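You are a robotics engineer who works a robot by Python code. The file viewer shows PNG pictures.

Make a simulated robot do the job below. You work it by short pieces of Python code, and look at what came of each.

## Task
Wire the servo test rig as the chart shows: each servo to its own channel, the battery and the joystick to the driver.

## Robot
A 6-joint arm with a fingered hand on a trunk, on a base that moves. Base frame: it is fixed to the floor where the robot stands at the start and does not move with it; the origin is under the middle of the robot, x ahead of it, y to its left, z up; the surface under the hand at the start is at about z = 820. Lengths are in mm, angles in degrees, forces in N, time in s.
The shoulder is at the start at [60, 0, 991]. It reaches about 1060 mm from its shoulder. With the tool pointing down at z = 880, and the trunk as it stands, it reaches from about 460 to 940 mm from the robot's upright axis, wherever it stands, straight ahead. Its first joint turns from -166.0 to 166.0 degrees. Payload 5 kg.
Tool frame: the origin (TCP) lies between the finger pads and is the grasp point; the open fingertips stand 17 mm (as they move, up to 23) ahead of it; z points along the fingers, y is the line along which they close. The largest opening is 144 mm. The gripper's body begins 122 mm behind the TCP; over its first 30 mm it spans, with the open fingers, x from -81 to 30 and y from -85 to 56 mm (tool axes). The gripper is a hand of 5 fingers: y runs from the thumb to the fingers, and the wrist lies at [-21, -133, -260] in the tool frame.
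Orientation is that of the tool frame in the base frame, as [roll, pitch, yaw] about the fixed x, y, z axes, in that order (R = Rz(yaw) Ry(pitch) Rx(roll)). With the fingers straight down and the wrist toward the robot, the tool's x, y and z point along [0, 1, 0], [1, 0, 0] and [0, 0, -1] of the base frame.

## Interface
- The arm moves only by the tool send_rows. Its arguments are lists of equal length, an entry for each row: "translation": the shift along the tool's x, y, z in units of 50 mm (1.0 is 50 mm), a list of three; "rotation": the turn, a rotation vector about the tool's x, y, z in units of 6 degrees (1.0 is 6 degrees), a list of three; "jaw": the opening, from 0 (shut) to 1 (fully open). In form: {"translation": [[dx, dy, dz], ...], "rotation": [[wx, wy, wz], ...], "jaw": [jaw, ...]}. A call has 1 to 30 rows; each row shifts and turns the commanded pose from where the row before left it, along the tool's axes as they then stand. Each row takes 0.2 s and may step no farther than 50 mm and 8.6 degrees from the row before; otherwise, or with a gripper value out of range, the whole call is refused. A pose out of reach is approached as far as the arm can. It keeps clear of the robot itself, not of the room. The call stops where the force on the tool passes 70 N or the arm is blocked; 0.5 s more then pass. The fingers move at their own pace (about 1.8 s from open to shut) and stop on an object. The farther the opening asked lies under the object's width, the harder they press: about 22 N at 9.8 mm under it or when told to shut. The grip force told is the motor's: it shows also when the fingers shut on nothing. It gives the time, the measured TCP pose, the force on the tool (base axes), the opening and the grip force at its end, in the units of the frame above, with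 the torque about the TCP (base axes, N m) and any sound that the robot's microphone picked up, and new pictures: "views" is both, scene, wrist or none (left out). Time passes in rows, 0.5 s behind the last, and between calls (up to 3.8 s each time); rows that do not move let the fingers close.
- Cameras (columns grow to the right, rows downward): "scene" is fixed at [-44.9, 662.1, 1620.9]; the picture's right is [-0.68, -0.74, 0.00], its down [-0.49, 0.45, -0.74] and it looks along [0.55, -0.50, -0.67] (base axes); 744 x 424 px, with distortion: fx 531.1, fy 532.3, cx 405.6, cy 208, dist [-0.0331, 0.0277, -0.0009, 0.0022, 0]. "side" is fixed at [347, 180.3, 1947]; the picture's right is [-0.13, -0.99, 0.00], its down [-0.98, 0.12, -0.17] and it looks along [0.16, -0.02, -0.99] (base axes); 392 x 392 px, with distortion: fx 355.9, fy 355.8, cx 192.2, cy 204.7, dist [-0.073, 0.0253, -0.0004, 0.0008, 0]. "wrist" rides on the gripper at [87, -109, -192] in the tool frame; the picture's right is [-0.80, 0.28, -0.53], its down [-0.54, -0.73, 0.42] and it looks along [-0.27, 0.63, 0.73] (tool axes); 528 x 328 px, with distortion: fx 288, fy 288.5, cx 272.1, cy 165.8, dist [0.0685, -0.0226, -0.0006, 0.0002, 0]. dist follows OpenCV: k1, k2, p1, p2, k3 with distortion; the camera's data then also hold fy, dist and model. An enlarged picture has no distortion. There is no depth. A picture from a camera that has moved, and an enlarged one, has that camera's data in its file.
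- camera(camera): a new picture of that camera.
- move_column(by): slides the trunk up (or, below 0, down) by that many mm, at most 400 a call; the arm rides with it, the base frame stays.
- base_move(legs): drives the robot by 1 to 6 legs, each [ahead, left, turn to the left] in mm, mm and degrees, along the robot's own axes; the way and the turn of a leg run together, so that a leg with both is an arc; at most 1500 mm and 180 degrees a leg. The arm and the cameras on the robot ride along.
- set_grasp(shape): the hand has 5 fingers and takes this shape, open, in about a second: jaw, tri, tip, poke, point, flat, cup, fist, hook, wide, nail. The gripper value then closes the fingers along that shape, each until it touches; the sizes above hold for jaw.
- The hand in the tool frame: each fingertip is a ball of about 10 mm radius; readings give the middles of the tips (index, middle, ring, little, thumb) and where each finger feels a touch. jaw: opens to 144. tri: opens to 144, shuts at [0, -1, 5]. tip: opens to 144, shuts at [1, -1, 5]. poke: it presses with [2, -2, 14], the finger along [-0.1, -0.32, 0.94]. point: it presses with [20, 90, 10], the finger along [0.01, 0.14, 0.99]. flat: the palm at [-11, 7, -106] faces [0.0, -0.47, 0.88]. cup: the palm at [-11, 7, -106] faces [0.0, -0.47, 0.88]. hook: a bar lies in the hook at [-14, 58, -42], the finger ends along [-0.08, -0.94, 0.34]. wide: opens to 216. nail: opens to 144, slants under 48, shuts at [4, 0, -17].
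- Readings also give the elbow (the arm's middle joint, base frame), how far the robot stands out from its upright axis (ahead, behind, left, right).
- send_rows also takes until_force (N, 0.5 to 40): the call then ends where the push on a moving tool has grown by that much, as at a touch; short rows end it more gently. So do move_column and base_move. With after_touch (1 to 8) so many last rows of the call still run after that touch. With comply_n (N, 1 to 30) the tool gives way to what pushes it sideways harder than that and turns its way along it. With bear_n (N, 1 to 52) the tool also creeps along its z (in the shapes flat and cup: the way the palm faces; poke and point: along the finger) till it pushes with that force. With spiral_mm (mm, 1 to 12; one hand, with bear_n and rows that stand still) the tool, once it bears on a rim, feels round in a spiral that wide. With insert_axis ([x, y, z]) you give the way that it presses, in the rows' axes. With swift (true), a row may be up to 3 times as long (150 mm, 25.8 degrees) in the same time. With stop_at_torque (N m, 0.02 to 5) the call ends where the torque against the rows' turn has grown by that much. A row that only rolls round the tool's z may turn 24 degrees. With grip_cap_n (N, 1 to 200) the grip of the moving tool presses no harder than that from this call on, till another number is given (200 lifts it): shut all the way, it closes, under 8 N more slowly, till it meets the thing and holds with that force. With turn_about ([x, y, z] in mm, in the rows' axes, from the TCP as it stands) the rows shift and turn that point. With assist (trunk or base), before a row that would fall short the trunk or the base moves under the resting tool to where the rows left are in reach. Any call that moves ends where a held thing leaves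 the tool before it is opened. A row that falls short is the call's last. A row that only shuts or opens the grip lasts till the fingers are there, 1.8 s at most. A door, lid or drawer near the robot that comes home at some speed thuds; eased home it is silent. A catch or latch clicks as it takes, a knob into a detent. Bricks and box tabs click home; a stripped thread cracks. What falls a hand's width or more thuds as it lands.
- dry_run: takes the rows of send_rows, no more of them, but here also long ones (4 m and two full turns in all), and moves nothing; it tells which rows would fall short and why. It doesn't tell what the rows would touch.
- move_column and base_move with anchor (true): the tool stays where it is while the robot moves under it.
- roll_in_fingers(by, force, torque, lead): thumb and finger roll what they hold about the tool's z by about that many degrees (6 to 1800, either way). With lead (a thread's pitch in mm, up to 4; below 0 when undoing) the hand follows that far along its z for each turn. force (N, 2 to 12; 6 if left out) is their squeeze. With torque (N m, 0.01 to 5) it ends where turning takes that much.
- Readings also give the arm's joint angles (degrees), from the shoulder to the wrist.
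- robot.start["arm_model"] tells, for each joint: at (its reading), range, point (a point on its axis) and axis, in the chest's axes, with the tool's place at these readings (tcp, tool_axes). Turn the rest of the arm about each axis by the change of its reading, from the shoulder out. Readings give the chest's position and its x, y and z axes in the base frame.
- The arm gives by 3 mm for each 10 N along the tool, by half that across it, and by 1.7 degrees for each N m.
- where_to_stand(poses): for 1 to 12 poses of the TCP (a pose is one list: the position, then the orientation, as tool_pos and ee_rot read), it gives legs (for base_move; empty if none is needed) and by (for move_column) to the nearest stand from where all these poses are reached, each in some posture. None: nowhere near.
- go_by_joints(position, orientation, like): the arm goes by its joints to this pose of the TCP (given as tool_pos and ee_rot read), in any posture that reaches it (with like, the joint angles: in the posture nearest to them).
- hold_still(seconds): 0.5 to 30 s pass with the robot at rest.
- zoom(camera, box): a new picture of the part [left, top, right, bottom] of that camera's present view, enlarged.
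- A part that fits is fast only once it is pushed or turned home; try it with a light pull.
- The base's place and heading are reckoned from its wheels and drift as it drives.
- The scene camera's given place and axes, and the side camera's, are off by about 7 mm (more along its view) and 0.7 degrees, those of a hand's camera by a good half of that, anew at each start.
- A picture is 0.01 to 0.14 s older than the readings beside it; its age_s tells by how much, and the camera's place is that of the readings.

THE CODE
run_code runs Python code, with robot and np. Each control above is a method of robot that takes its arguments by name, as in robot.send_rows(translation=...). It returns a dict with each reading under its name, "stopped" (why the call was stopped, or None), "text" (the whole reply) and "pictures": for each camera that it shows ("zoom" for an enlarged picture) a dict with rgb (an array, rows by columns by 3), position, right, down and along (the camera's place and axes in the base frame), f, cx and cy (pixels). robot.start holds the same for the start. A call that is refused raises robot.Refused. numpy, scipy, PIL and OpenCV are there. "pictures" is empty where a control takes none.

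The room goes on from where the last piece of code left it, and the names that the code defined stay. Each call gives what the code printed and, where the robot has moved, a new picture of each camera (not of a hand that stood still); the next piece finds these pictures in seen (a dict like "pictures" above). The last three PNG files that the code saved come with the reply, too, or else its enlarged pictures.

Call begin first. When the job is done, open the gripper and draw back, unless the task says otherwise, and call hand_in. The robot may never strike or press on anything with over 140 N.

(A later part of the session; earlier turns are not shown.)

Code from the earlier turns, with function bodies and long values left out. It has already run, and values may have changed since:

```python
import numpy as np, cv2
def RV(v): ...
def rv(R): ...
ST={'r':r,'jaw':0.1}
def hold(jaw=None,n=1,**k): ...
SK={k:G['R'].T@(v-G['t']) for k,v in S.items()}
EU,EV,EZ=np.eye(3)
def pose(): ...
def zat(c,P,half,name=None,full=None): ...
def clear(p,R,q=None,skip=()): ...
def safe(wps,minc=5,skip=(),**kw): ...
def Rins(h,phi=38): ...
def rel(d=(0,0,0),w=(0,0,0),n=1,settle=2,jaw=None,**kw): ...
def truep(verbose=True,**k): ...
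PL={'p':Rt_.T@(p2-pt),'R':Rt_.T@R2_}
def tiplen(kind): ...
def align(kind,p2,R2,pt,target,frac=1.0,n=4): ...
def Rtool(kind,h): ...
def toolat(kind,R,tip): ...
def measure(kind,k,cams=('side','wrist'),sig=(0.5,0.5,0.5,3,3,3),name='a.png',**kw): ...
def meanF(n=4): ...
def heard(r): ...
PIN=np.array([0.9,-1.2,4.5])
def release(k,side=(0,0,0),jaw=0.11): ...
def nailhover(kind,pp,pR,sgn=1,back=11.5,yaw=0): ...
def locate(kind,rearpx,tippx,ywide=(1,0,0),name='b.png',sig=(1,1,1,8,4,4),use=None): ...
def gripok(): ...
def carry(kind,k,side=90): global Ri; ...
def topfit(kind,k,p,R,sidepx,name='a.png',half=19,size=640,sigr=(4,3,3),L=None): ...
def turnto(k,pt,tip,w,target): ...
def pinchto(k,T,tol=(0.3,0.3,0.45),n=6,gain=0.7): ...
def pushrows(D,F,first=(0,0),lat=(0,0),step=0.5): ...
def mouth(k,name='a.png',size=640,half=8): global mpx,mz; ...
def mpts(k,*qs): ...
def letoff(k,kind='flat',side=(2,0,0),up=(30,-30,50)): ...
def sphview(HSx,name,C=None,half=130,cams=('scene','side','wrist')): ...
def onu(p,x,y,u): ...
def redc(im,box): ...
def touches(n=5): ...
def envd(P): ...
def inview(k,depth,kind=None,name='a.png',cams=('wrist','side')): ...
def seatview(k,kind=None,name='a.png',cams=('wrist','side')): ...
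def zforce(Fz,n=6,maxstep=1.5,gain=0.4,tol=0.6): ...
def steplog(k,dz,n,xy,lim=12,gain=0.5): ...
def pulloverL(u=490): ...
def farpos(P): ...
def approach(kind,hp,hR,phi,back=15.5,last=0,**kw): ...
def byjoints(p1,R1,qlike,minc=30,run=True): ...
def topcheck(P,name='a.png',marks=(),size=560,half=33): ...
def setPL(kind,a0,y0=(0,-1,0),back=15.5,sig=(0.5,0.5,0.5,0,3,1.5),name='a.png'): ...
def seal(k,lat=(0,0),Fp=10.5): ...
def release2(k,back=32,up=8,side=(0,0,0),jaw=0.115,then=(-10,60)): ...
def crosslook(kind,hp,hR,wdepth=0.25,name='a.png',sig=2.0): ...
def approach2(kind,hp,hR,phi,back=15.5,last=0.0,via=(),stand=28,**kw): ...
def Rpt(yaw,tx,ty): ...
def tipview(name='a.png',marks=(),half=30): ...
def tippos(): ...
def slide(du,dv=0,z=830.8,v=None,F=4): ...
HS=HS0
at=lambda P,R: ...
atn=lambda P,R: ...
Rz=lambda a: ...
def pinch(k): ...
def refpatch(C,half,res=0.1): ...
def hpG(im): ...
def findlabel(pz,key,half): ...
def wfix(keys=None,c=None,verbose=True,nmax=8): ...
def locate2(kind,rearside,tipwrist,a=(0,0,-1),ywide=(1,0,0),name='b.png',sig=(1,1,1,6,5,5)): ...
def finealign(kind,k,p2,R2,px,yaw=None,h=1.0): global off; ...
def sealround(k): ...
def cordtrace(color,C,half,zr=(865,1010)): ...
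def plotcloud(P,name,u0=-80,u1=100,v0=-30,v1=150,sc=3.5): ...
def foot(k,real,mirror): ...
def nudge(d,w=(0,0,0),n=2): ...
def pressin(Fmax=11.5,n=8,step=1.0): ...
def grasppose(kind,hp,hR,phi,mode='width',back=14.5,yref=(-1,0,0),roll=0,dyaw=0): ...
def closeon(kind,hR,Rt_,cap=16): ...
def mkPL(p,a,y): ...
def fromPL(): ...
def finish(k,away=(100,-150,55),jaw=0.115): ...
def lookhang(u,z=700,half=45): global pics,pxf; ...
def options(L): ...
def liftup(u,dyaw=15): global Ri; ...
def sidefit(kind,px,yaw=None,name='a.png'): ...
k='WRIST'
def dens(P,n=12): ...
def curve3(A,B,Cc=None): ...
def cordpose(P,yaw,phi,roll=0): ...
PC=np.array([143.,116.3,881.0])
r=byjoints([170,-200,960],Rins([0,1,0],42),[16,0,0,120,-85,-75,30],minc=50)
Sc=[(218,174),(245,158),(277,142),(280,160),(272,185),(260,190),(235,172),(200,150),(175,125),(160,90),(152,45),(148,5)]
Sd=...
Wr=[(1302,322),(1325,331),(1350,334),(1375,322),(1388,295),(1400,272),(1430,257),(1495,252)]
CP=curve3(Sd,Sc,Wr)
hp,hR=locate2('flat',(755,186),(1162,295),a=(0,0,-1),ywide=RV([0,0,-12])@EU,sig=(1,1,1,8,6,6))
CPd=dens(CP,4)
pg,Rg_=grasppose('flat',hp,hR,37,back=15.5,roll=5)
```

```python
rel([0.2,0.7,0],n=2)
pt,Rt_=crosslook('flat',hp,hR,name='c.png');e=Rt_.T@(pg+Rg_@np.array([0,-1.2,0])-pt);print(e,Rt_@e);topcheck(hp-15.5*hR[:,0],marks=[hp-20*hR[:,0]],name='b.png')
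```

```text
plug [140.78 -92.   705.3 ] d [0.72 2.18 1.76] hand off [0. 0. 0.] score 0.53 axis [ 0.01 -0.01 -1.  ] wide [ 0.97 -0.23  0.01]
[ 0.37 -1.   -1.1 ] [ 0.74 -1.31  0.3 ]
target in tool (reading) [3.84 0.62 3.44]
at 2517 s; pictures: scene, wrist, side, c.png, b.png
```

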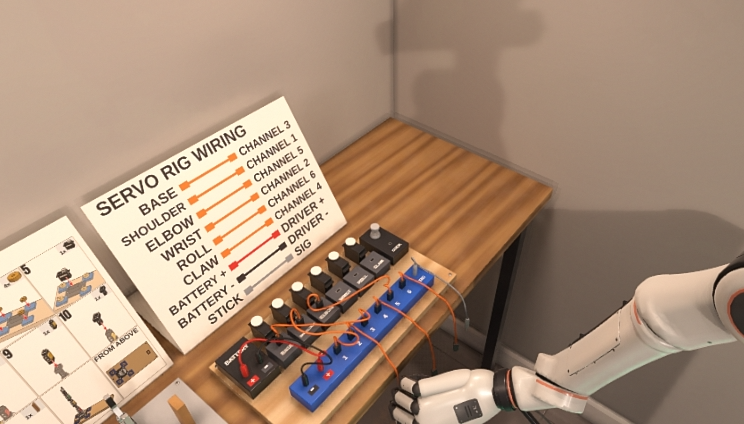

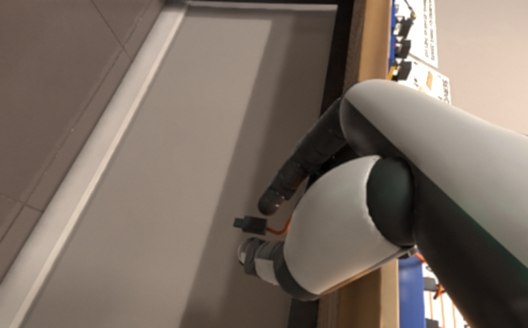

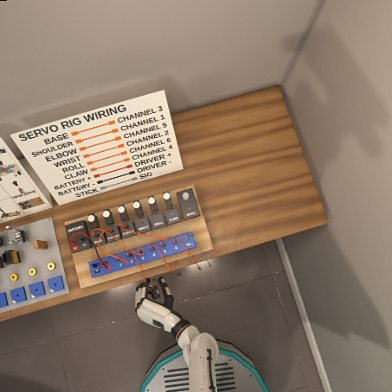

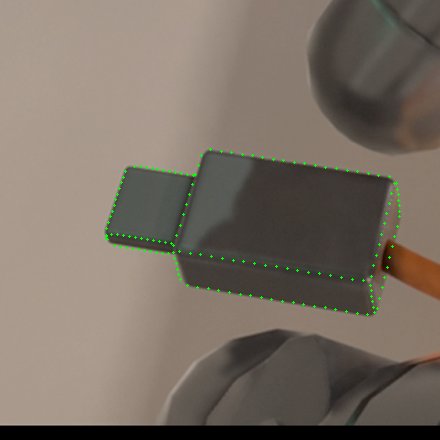

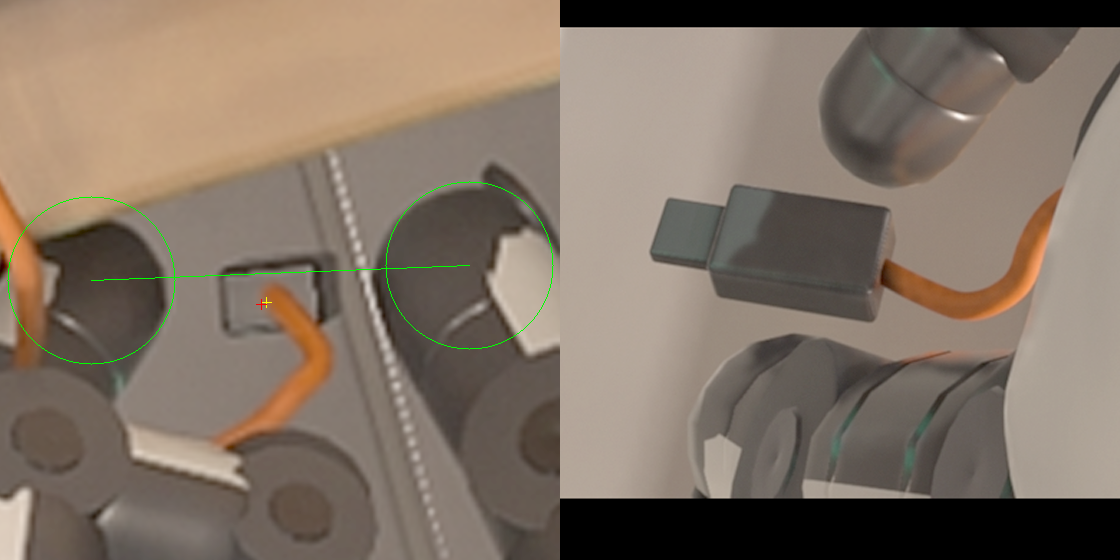

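```python
closeon('flat',hR,Rt_,cap=18)
if gripok(): liftup(170,dyaw=5)
```

```text
z 724.2 p [140.61 -94.9 ] F [ 0.03  0.2  -0.2 ] w 6.4 g 4.8 touch [[1.5, 3.8, 5.6], None, None, None, [2.0, -8.4, 4.6]] | None | ['mean force: [-0.38, 0.17, -0.08]']
z 724.2 p [140.61 -94.9 ] F [ 0.25 -0.35  0.3 ] w 4.6 g 18.3 touch [[1.1, 3.9, 6.1], None, None, None, [0.1, -7.6, 5.3]] | None | ['mean force: [0.13, -0.13, 0.21]']
touch idx [1.06 4.08 6.2 ] thumb [-0.04 -7.94  5.1 ] centres [ 2.2 10.9  5.9] [ -0.1 -16.1   3.7] mid [ 0.51 -1.93  5.65]
plug [141.06 -91.09 705.24] d [ 2.17  0.99 -0.11] hand off [0. 0. 0.] score 0.42 axis [ 0.07  0.03 -1.  ] wide [ 0.97 -0.23  0.06]
in tool [12.61 -2.88 14.58] axis [ 0.76 -0.12  0.63] phi 39.7 wide [-0.1  -0.99 -0.07] pinch in plug [-15.54   0.22   0.28]
[ 0.33  7.04 -0.29]
check: worst (34.7, 'table', 'h21', [139.0, -117.0, 734.0]) maxjstep 7.6 ikerr 0.0 qend [ 17.   0.   0. 121. -84. -75.  29.] min|J6| 62.0
t 2529.0 p [ 167.97 -136.09 1000.63] x [-0.09 -0.64 -0.76] z [-0.08  0.77 -0.63] F [ 0.8  -0.64 -0.2 ] w 4.5 g 18.2 q [17.0, 0.1, 0.0, 121.0, -84.0, -75.5, 29.3] 
True
touch idx [1.2  3.93 5.8 ] thumb [ 0.17 -7.77  4.8 ] centres [ 2.2 10.9  5.9] [ -0.1 -16.1   3.7] mid [ 0.68 -1.92  5.3 ]
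plug [ 166.11 -131.69  981.32] d [ 1.91 -0.23  0.23] hand off [0. 0. 0.] score 0.49 axis [ 0.03 -0.08 -1.  ] wide [ 0.99 -0.11  0.04]
in tool [12.83 -3.36 13.45] axis [ 0.81 -0.15  0.57] phi 35.0 wide [-0.05 -0.98 -0.19] pinch in plug [-15.06   0.21   0.45]
target in tool (reading) [ 0.9 -1.2  4.5]
at 2530 s; pictures: scene, wrist, side, a.png, b.png, c.png
```

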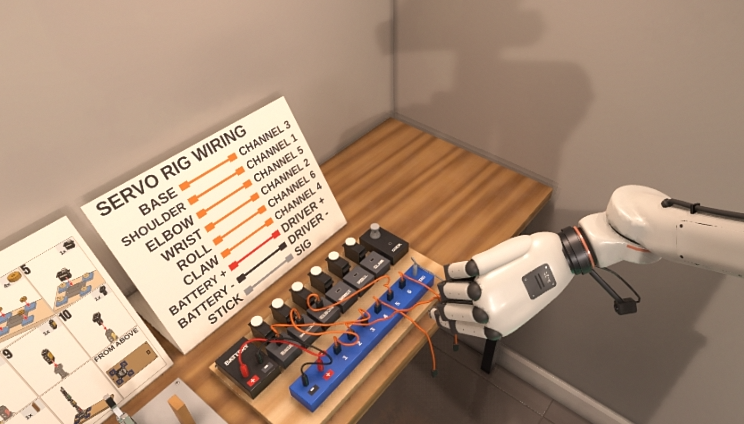

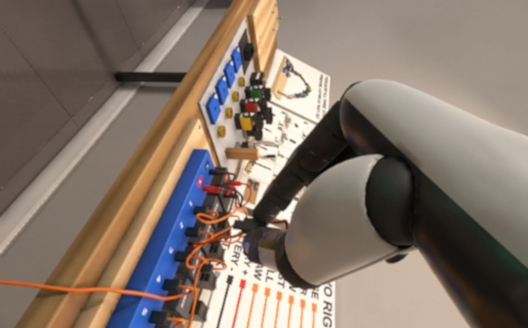

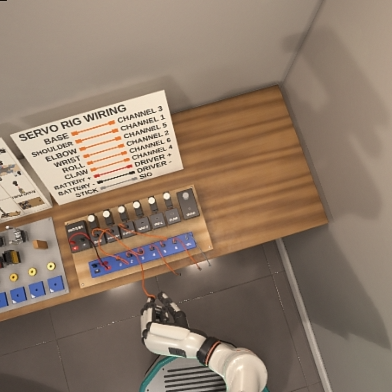

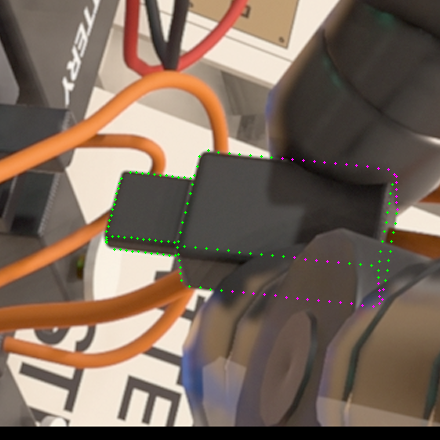

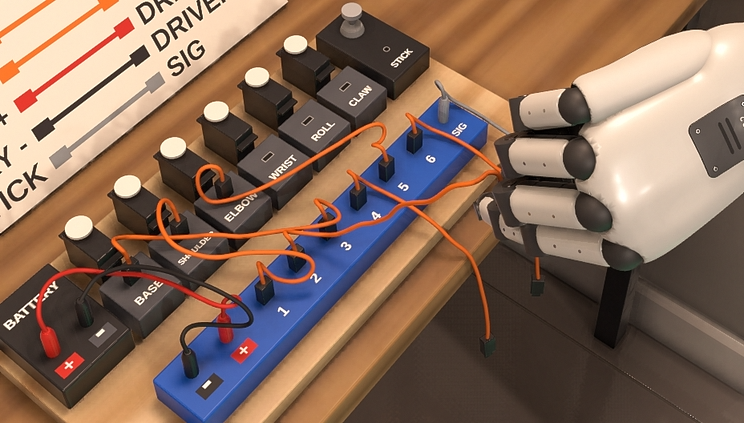

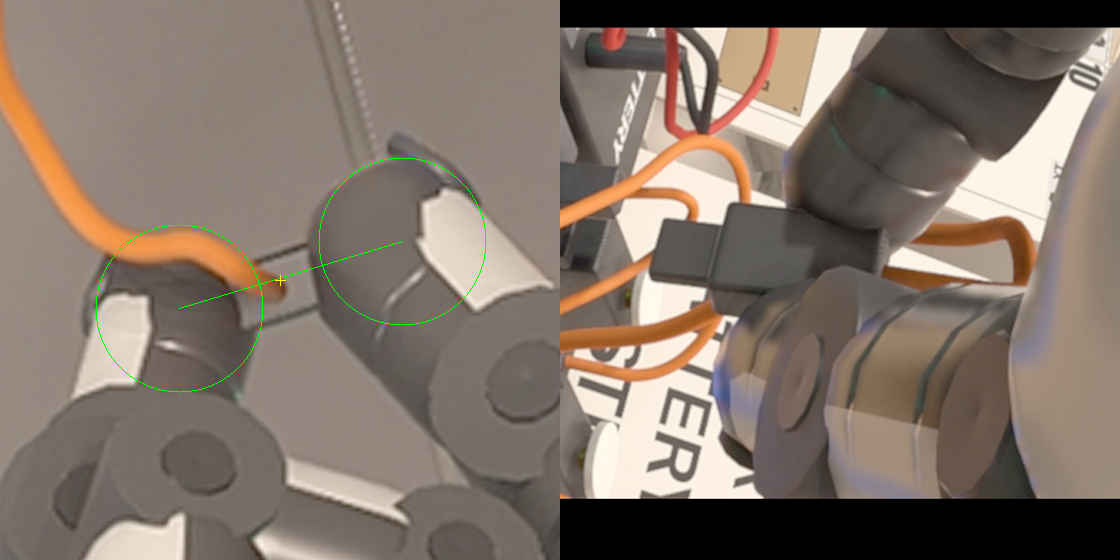

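```python
sidefit('flat',(275,287),yaw=0.5,name='c.png')
Ri=Rtool('flat',[0,1,0]); hov=toolat('flat',Ri,SK[k]+[0,0,22]);print(Ri,hov, rv(Ri@pose()[1].T))
r=safe([(np.array([215,-75,1015.]),Ri),(np.array([245,5,1012.]),Ri),(np.array([232,75,990.]),Ri),(np.array([190,86,950.]),Ri)],lin=8,ang=3)
print(gripok());touches(3)
r=safe([(hov+[4,2,14],Ri),(hov,Ri)],lin=6,ang=3,until_force=3)
p2,R2,pt,e=measure('flat',k,cams=('wrist',),sig=(0.3,0.3,0.3,2,2,2))
zat('scene',[170,50,890],110,'b.png')
```

```text
wfix ['L5', 'L4', 'L3', 'L2', 'L1', 'LD+', 'LWRIST', 'LD-', 'LELBOW', 'WRIST', 'LSHOULDER'] of 11 [ 2.59 -2.68  0.23 -0.07 -0.09  0.16]
true [ 167.19 -136.95  999.85] minus reading [-0.78 -0.86 -0.68] [-0.06 -0.1  -0.03]
top shift [ 0.6  -0.49  0.09] [0.28, 0.28]
plug [ 168.58 -134.99  981.15] d [-0.09  0.12 -0.04] hand off [0. 0. 0.] score 0.46 axis [ 0.01 -0.07 -1.  ] wide [1.   0.01 0.01]
in tool [12.92 -3.69 13.23] axis [ 0.81 -0.13  0.58] phi 35.6 wide [-0.11 -0.99 -0.08] pinch in plug [-15.05  -0.51   0.1 ]
[[-0.11 -0.99 -0.08]
 [-0.58 -0.    0.81]
 [-0.81  0.13 -0.58]] [169.14  83.99 910.75] [ 3.91  0.4  -0.65]
check: worst (60.4, 'servos', 'h8', [190.0, 86.0, 950.0]) maxjstep 4.5 ikerr 0.0 qend [ 10.  35.   0.  83. -81. -69.  28.] min|J6| 69.0
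t 2539.3 p [192.12  86.21 951.73] x [-0.11 -0.58 -0.81] z [-0.08  0.81 -0.58] F [ 0.08  0.49 -0.2 ] w 4.5 g 17.9 q [10.3, 34.4, 0.0, 83.7, -81.5, -68.8, 28.0] 
True
touch idx [1.   3.93 6.17] thumb [-0.1  -8.07  5.07] centres [ 2.2 10.9  5.9] [ -0.6 -15.7   4.9] mid [ 0.45 -2.07  5.62]
check: worst (25.5, 'plugELBOW', 'h0', [169.0, 84.0, 911.0]) maxjstep 2.3 ikerr 0.0 qend [  8.  36.   0.  87. -78. -66.  21.] min|J6| 66.0
t 2542.5 p [170.36  84.75 910.53] x [-0.11 -0.58 -0.81] z [-0.08  0.81 -0.58] F [ 0.49 -0.08  0.4 ] w 4.5 g 18.4 q [8.2, 36.0, 0.0, 87.3, -78.1, -65.7, 21.0] 
wfix ['L6', 'L5', 'L4', 'L3', 'LROLL', 'L2', 'ROLL', 'LWRIST', 'L1', 'LELBOW'] of 11 [ 0.98 -2.5   0.43 -0.07 -0.06  0.13]
true [168.98  84.47 909.22] minus reading [-1.38 -0.28 -1.31] [-0.22 -0.24  0.01]
plug [170.31  87.57 890.61] d [ 0.04 -0.11 -0.08] hand off [-0.01 -0.08 -0.01] score 0.38 axis [ 0.02 -0.01 -1.  ] wide [ 1.   -0.02  0.02]
in tool [12.98 -3.75 13.24] axis [ 0.81 -0.15  0.57] phi 35.3 wide [-0.11 -0.99 -0.11] w 4.5 g 18.4
== tip [ 0.08  0.29 20.38] skew [0.34 1.2  1.32]
at 2544 s; pictures: scene, wrist, side, c.png, a.png, b.png
```

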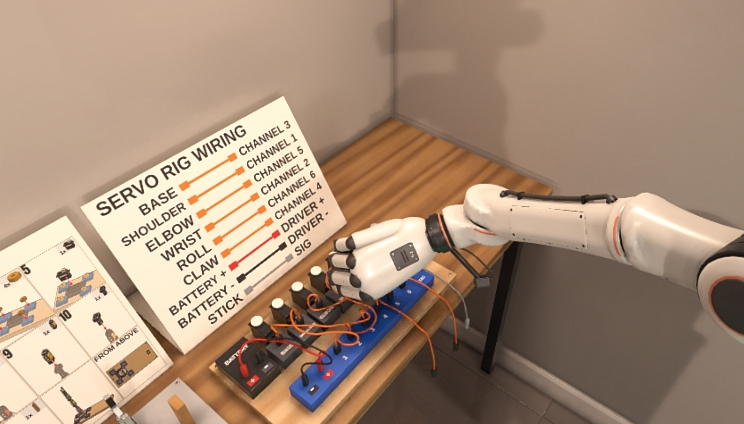

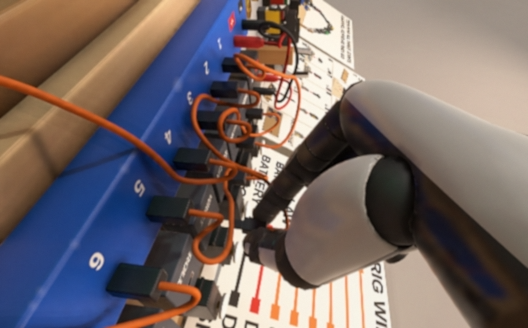

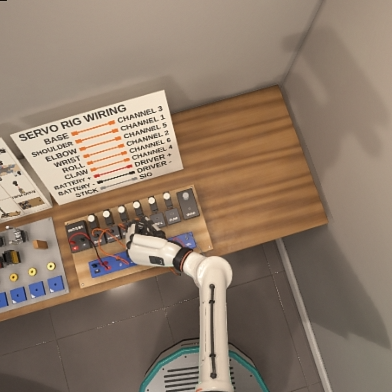

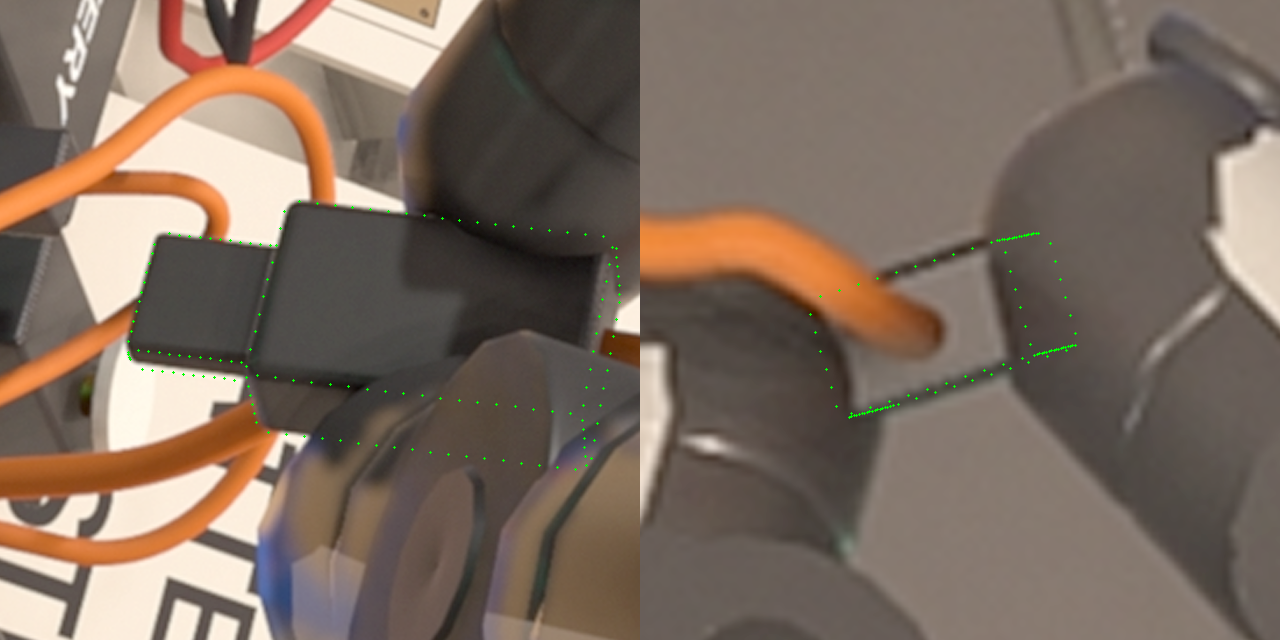

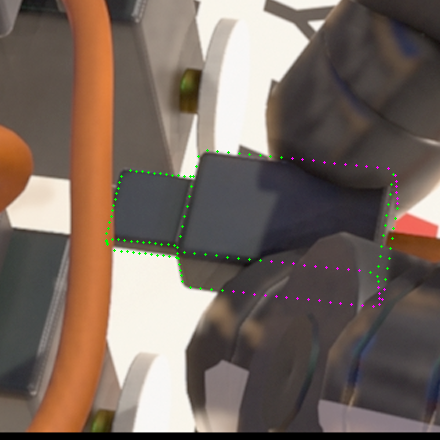

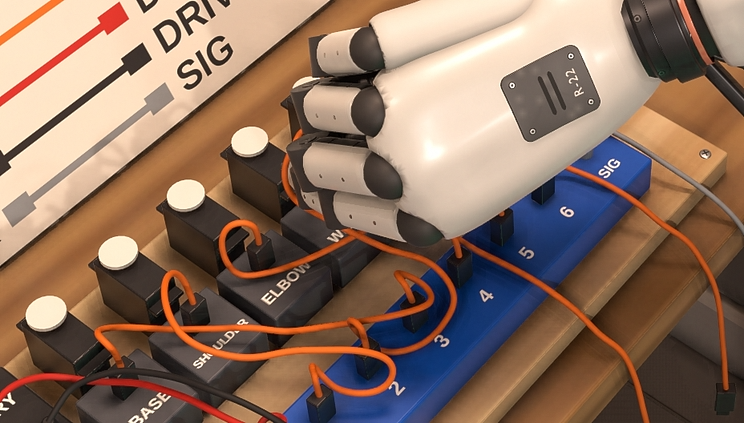

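```python
w=np.array([0.3,1.2,0.4]);tip=SK[k]+e
off=RV(w)@(pt+pose()[1]@PIN-tip);print(off)
align('flat',p2,R2,pt,SK[k]+[0,0,4.0],frac=0.0,n=6)
pt,Rt_,cw=truep(verbose=False);tip=pt+Rt_@(PL['p']+tiplen('flat')*PL['R'][:,0]);turnto(k,pt,tip,w,[0,0,2.2])
pinchto(k,off+[0,0,0.9]);inview(k,-0.9,name='b.png');mouth(k,'c.png');print(pinch(k)-off)
```

```text
[-0.29 -0.11 22.94]
align d [ -0.08  -0.29 -16.38] w [0. 0. 0.]
pinchto [[-0.14, 0.78, 24.33], [-0.65, -0.01, 24.1], [-0.68, -0.01, 24.08], [-0.66, -0.02, 24.09], [-0.78, -0.27, 23.15], [0.51, -0.67, 23.02]]
pinch rel socket [ 0.46  0.4  24.05] n 8
[0.74 0.51 1.11]
at 2584 s; pictures: scene, wrist, side, b.png, c.png
```

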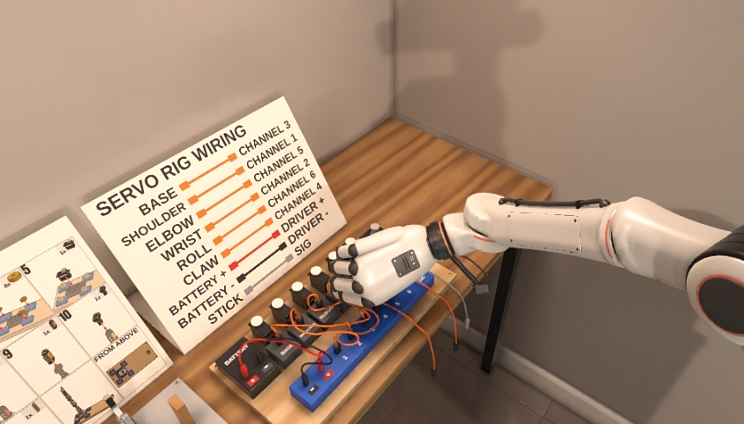

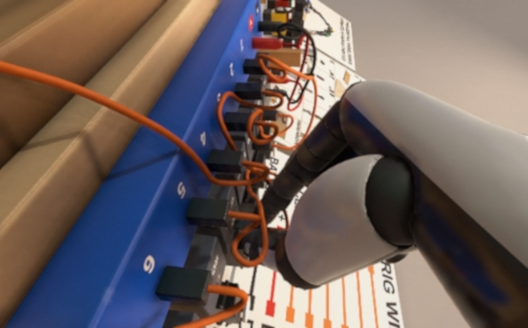

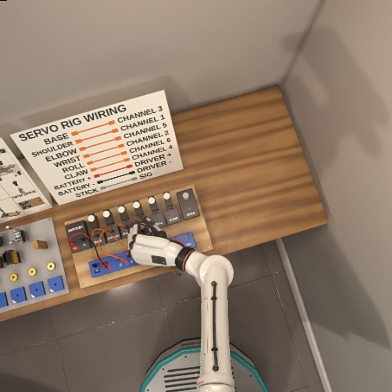

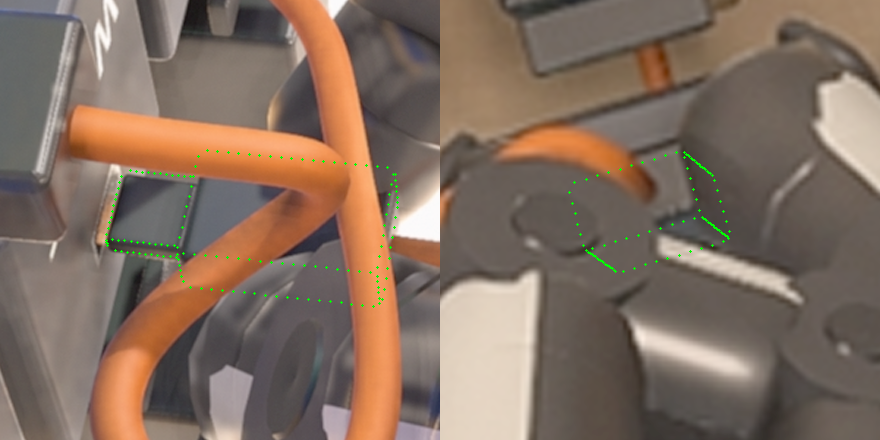

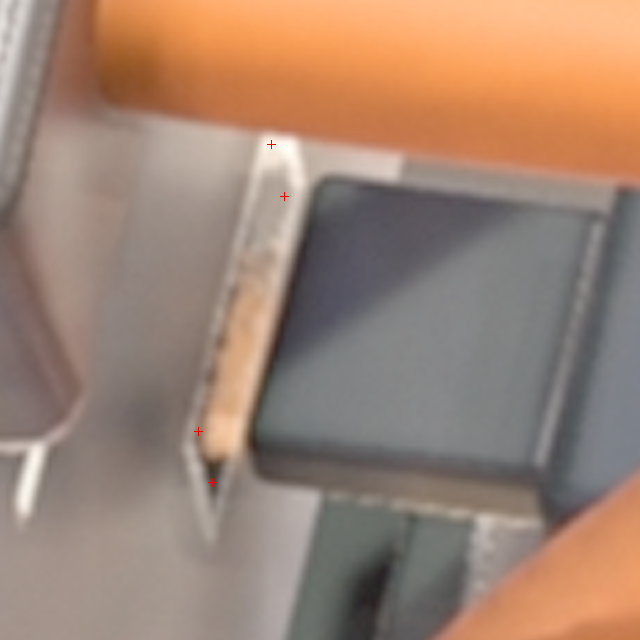

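```python
h,F=pushrows(7,3.0,first=(0.0,-0.4));print(pinch(k)-off);mouth(k,'c.png');inview(k,2,name='b.png')
```

```text
push stopped in row 9: th [] [-0.88  0.12  1.71]
[ 0.95 -0.14 -1.69]
pinch rel socket [ 0.66 -0.25 21.24] n 8
at 2586 s; pictures: scene, wrist, side, c.png, b.png
```

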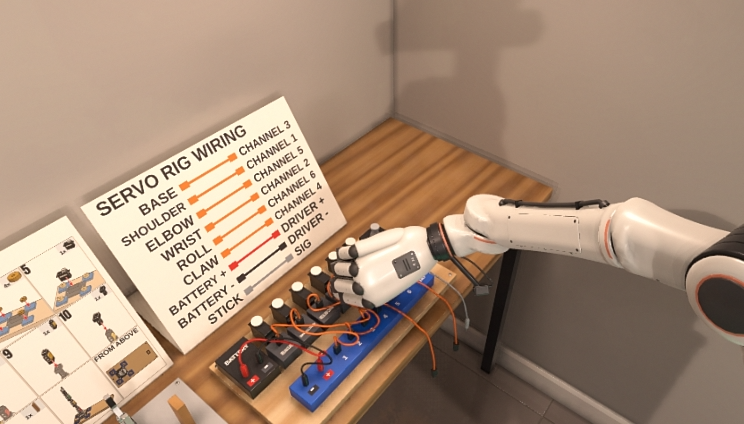

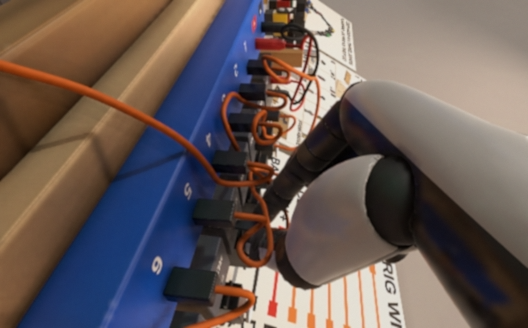

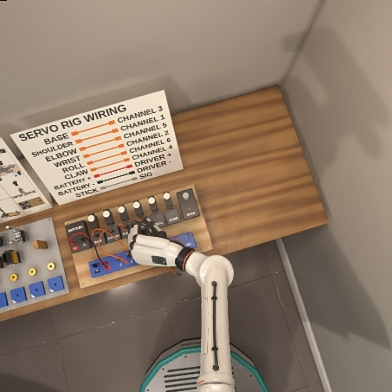

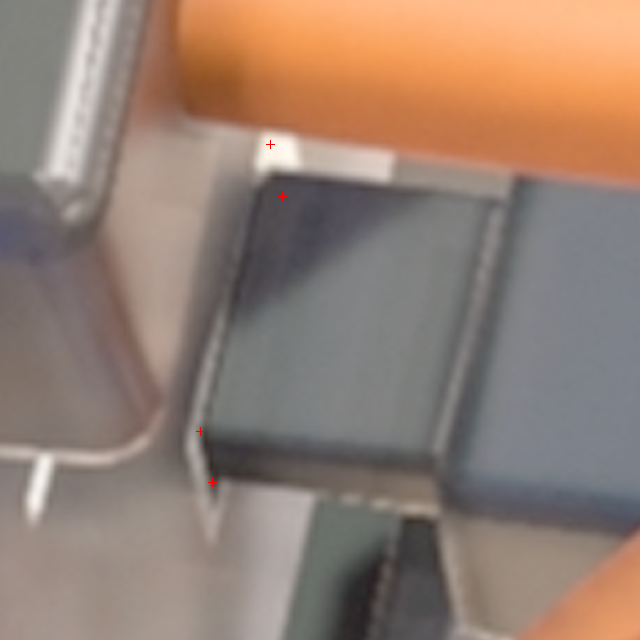

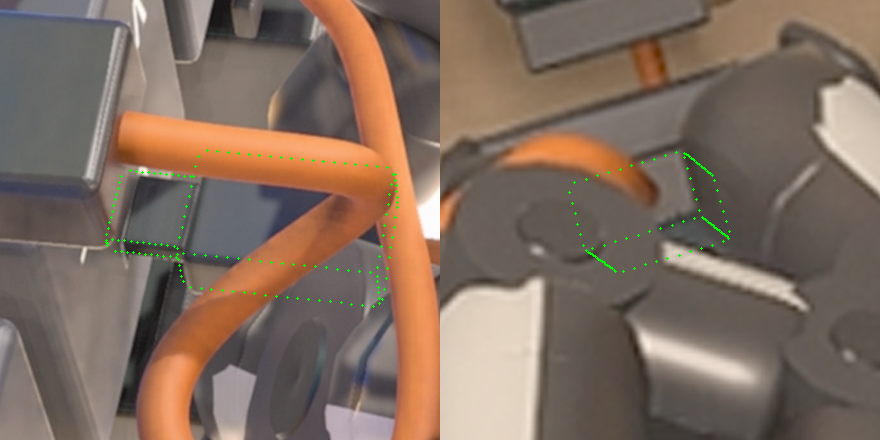

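```python
rel([-0.9,0,0.6],n=2);print(meanF(2),pinch(k)-off);mouth(k,'c.png');inview(k,2,name='b.png')
```

```text
[0.78 0.06 0.22] [ 0.23 -0.24 -1.26]
pinch rel socket [-0.06 -0.35 21.67] n 8
at 2588 s; pictures: scene, wrist, side, c.png, b.png
```

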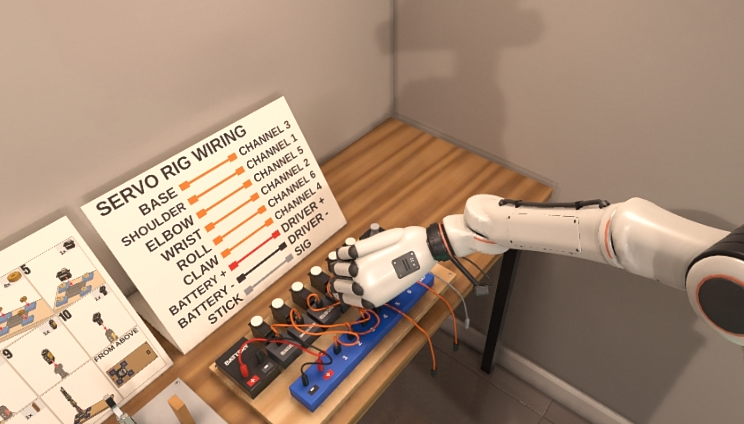

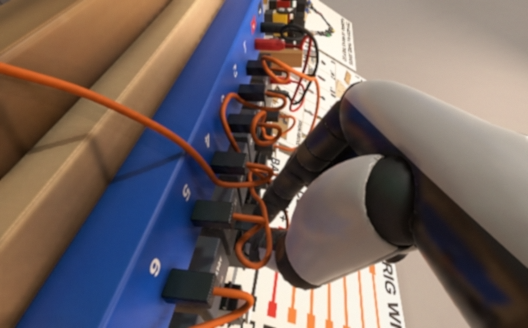

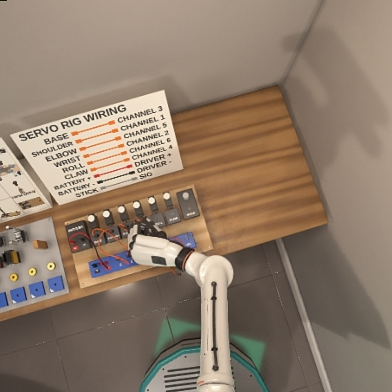

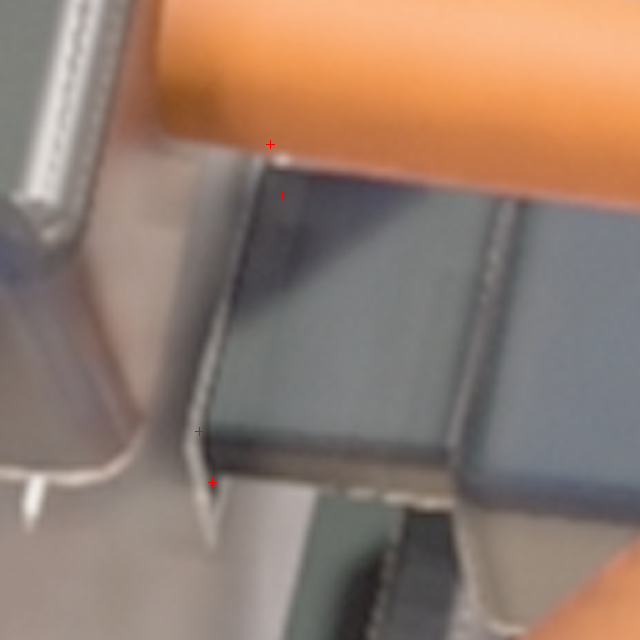

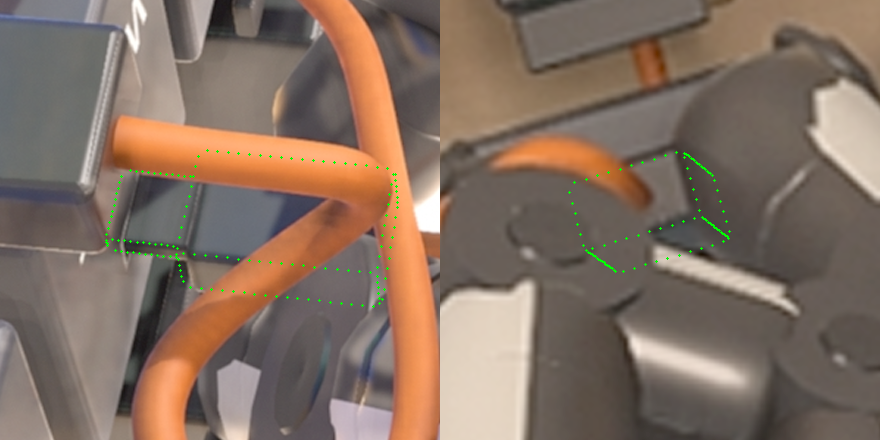

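```python
def presscare(Fmax=5,n=6,step=0.9,g=0.25,bias=(0,0)):
    log=[];H=[]
    for i in range(n):
        F=meanF(3);H+=heard(ST['r']);log.append(F.round(1).tolist()+[ST['r']['width']])
        if any('snap' in h for h in H) or F[2]>Fmax or (i>1 and F[2]<log[-2][2]-3): break
        lat=np.clip(g*(F[:2]-np.array(bias)),-0.6,0.6)
        r=rel([lat[0],lat[1],-step],settle=0);H+=heard(r)
    print('presscare',log,H);return H
H=presscare(Fmax=4.5,n=7);print(pinch(k)-off);touches(2);mouth(k,'c.png');inview(k,3.5,name='b.png')
```

```text
presscare [[0.8, 0.5, 0.3, 4.5], [1.1, -0.2, 0.3, 4.5], [0.5, -0.3, 2.8, 4.5], [0.6, 0.2, 2.9, 4.5], [0.3, -0.1, 3.8, 4.5], [-0.2, -0.5, 4.7, 4.5]] []
[-0.05  0.36 -2.82]
touch idx [0.95 4.1  5.75] thumb [-1.25 -7.1   4.6 ] centres [ 2.2 10.9  5.9] [ -1.1 -15.3   4.7] mid [-0.15 -1.5   5.17]
pinch rel socket [-0.31  0.23 20.27] n 7
at 2595 s; pictures: scene, wrist, side, c.png, b.png
```

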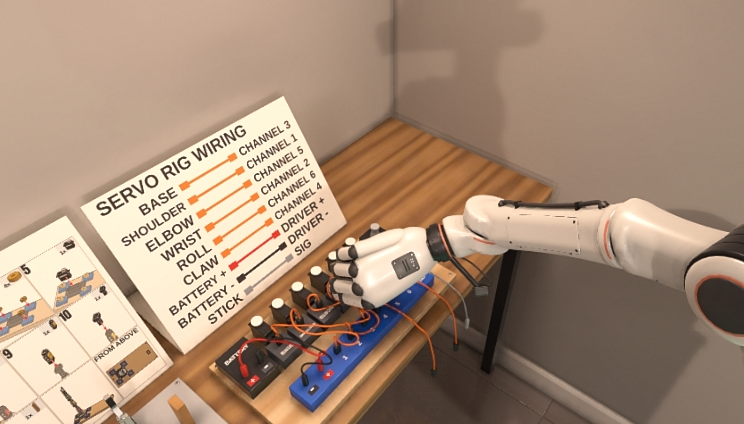

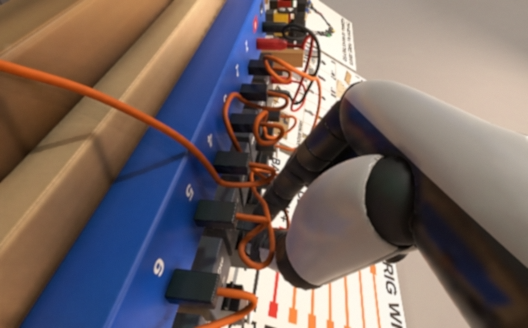

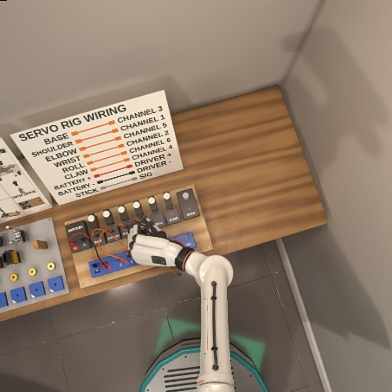

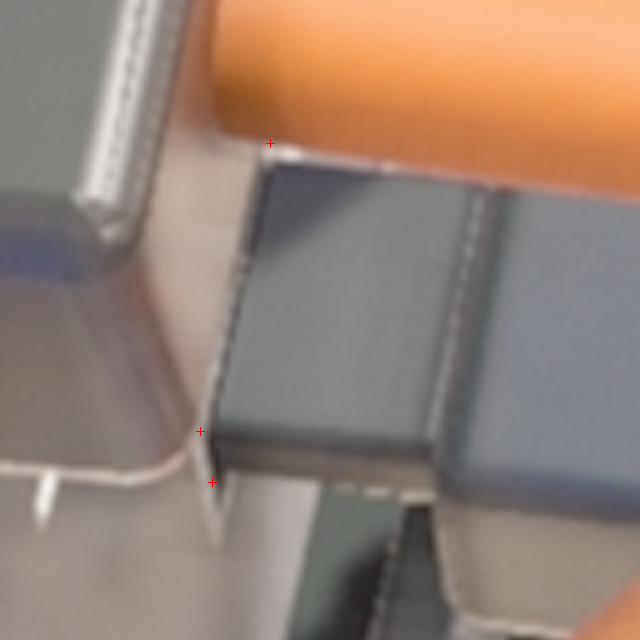

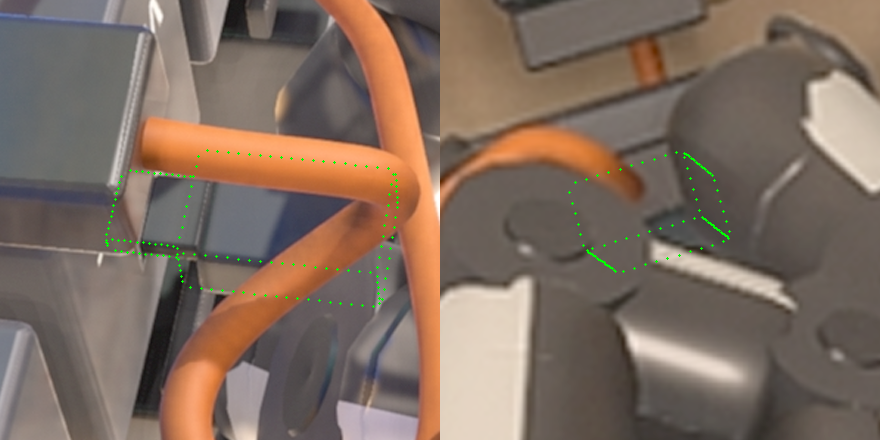

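```python
rel([0.5,-1.5,0],n=2);print(meanF(3),pinch(k)-off);mouth(k,'c.png');inview(k,3,name='b.png')
```

```text
[-0.53  0.25  4.89] [ 0.07 -0.96 -2.83]
pinch rel socket [-0.22 -1.07 20.1 ] n 7
at 2596 s; pictures: scene, wrist, side, c.png, b.png
```

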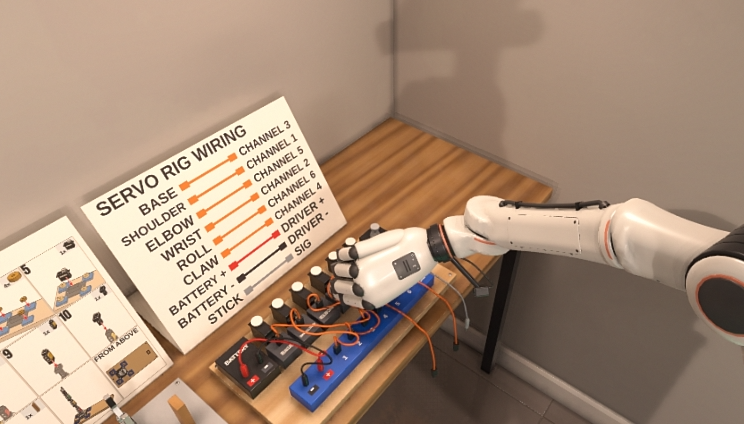

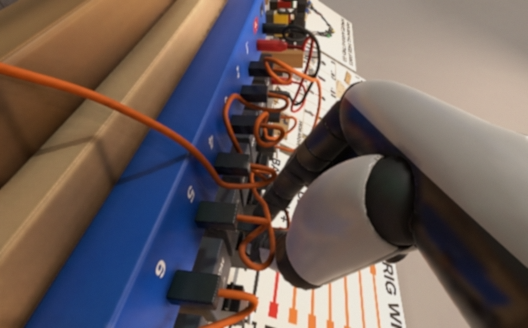

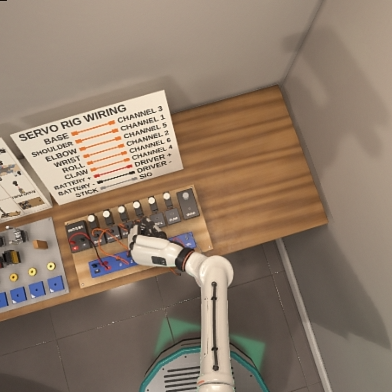

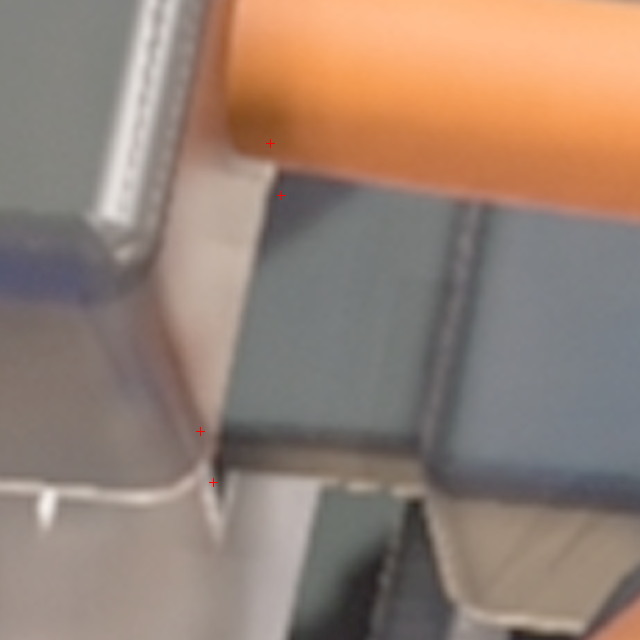

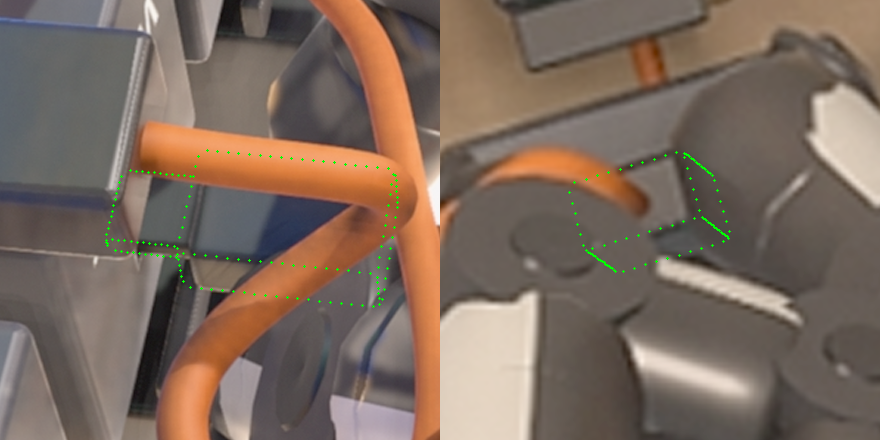

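```python
H=presscare(Fmax=6.8,n=5,bias=(-0.8,0.6));print(pinch(k)-off);touches(2);mouth(k,'c.png');inview(k,4,name='b.png')
```

```text
presscare [[-0.5, 0.4, 4.5, 4.5], [-0.6, 0.4, 5.7, 4.5], [-1.3, 0.0, 6.0, 4.5], [-2.2, 0.4, 8.1, 4.3]] []
[ 1.01 -1.71 -4.67]
touch idx [1.3 4.8 6.2] thumb [-1.05 -7.1   4.5 ] centres [ 1.3 11.2  6.6] [ -2.3 -14.1   4. ] mid [ 0.12 -1.15  5.35]
pinch rel socket [ 0.74 -1.83 18.26] n 6
at 2601 s; pictures: scene, wrist, side, c.png, b.png
```

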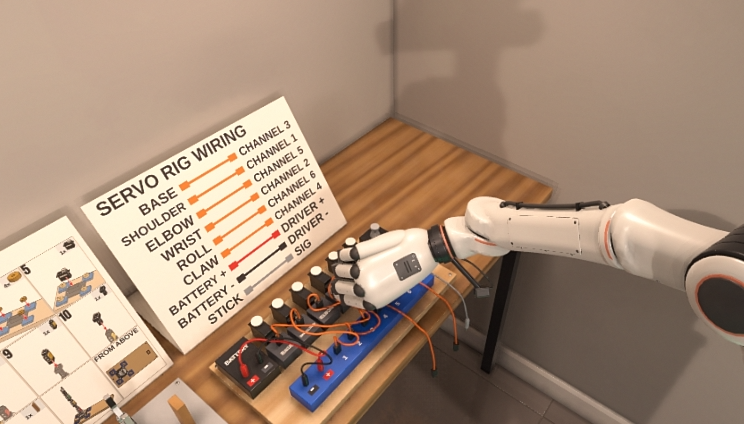

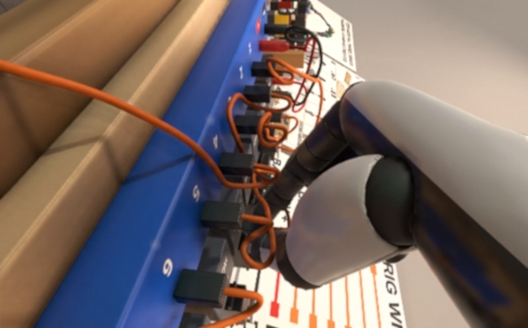

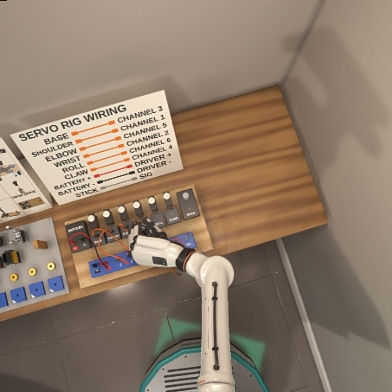

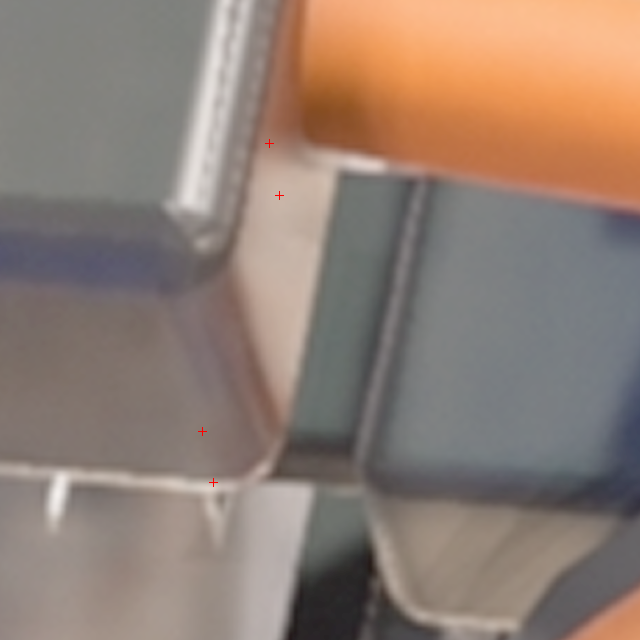

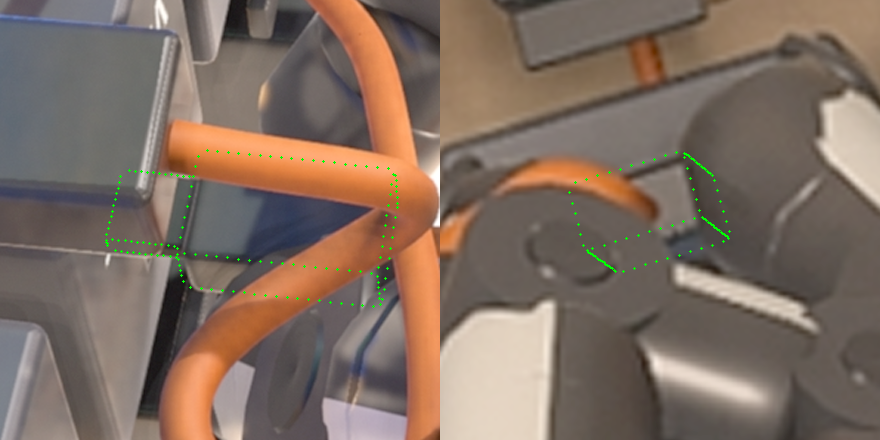

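```python
hold(0.0,n=1,grip_cap_n=20)
H=presscare(Fmax=11.3,n=7,bias=(-1.2,-0.3));print(pinch(k)-off);touches(2);inview(k,7.8,name='b.png')
```

```text
presscare [[-4.4, 3.3, 6.6, 4.1], [-3.3, 2.1, 6.9, 4.3], [-2.2, -0.5, 8.4, 4.4], [-2.3, 0.1, 8.8, 4.4], [-2.2, -1.0, 10.3, 4.4], [-1.6, -1.4, 11.9, 4.4]] []
[-0.97 -0.12 -5.11]
touch idx [9.9  6.65 9.05] thumb [ 0.15 -4.    4.05] centres [10.6 12.4  6.9] [ -3.  -11.8   2.7] mid [5.03 1.33 6.55]
pinch rel socket [-1.26 -0.23 17.82] n 6
at 2609 s; pictures: scene, wrist, side, b.png
```

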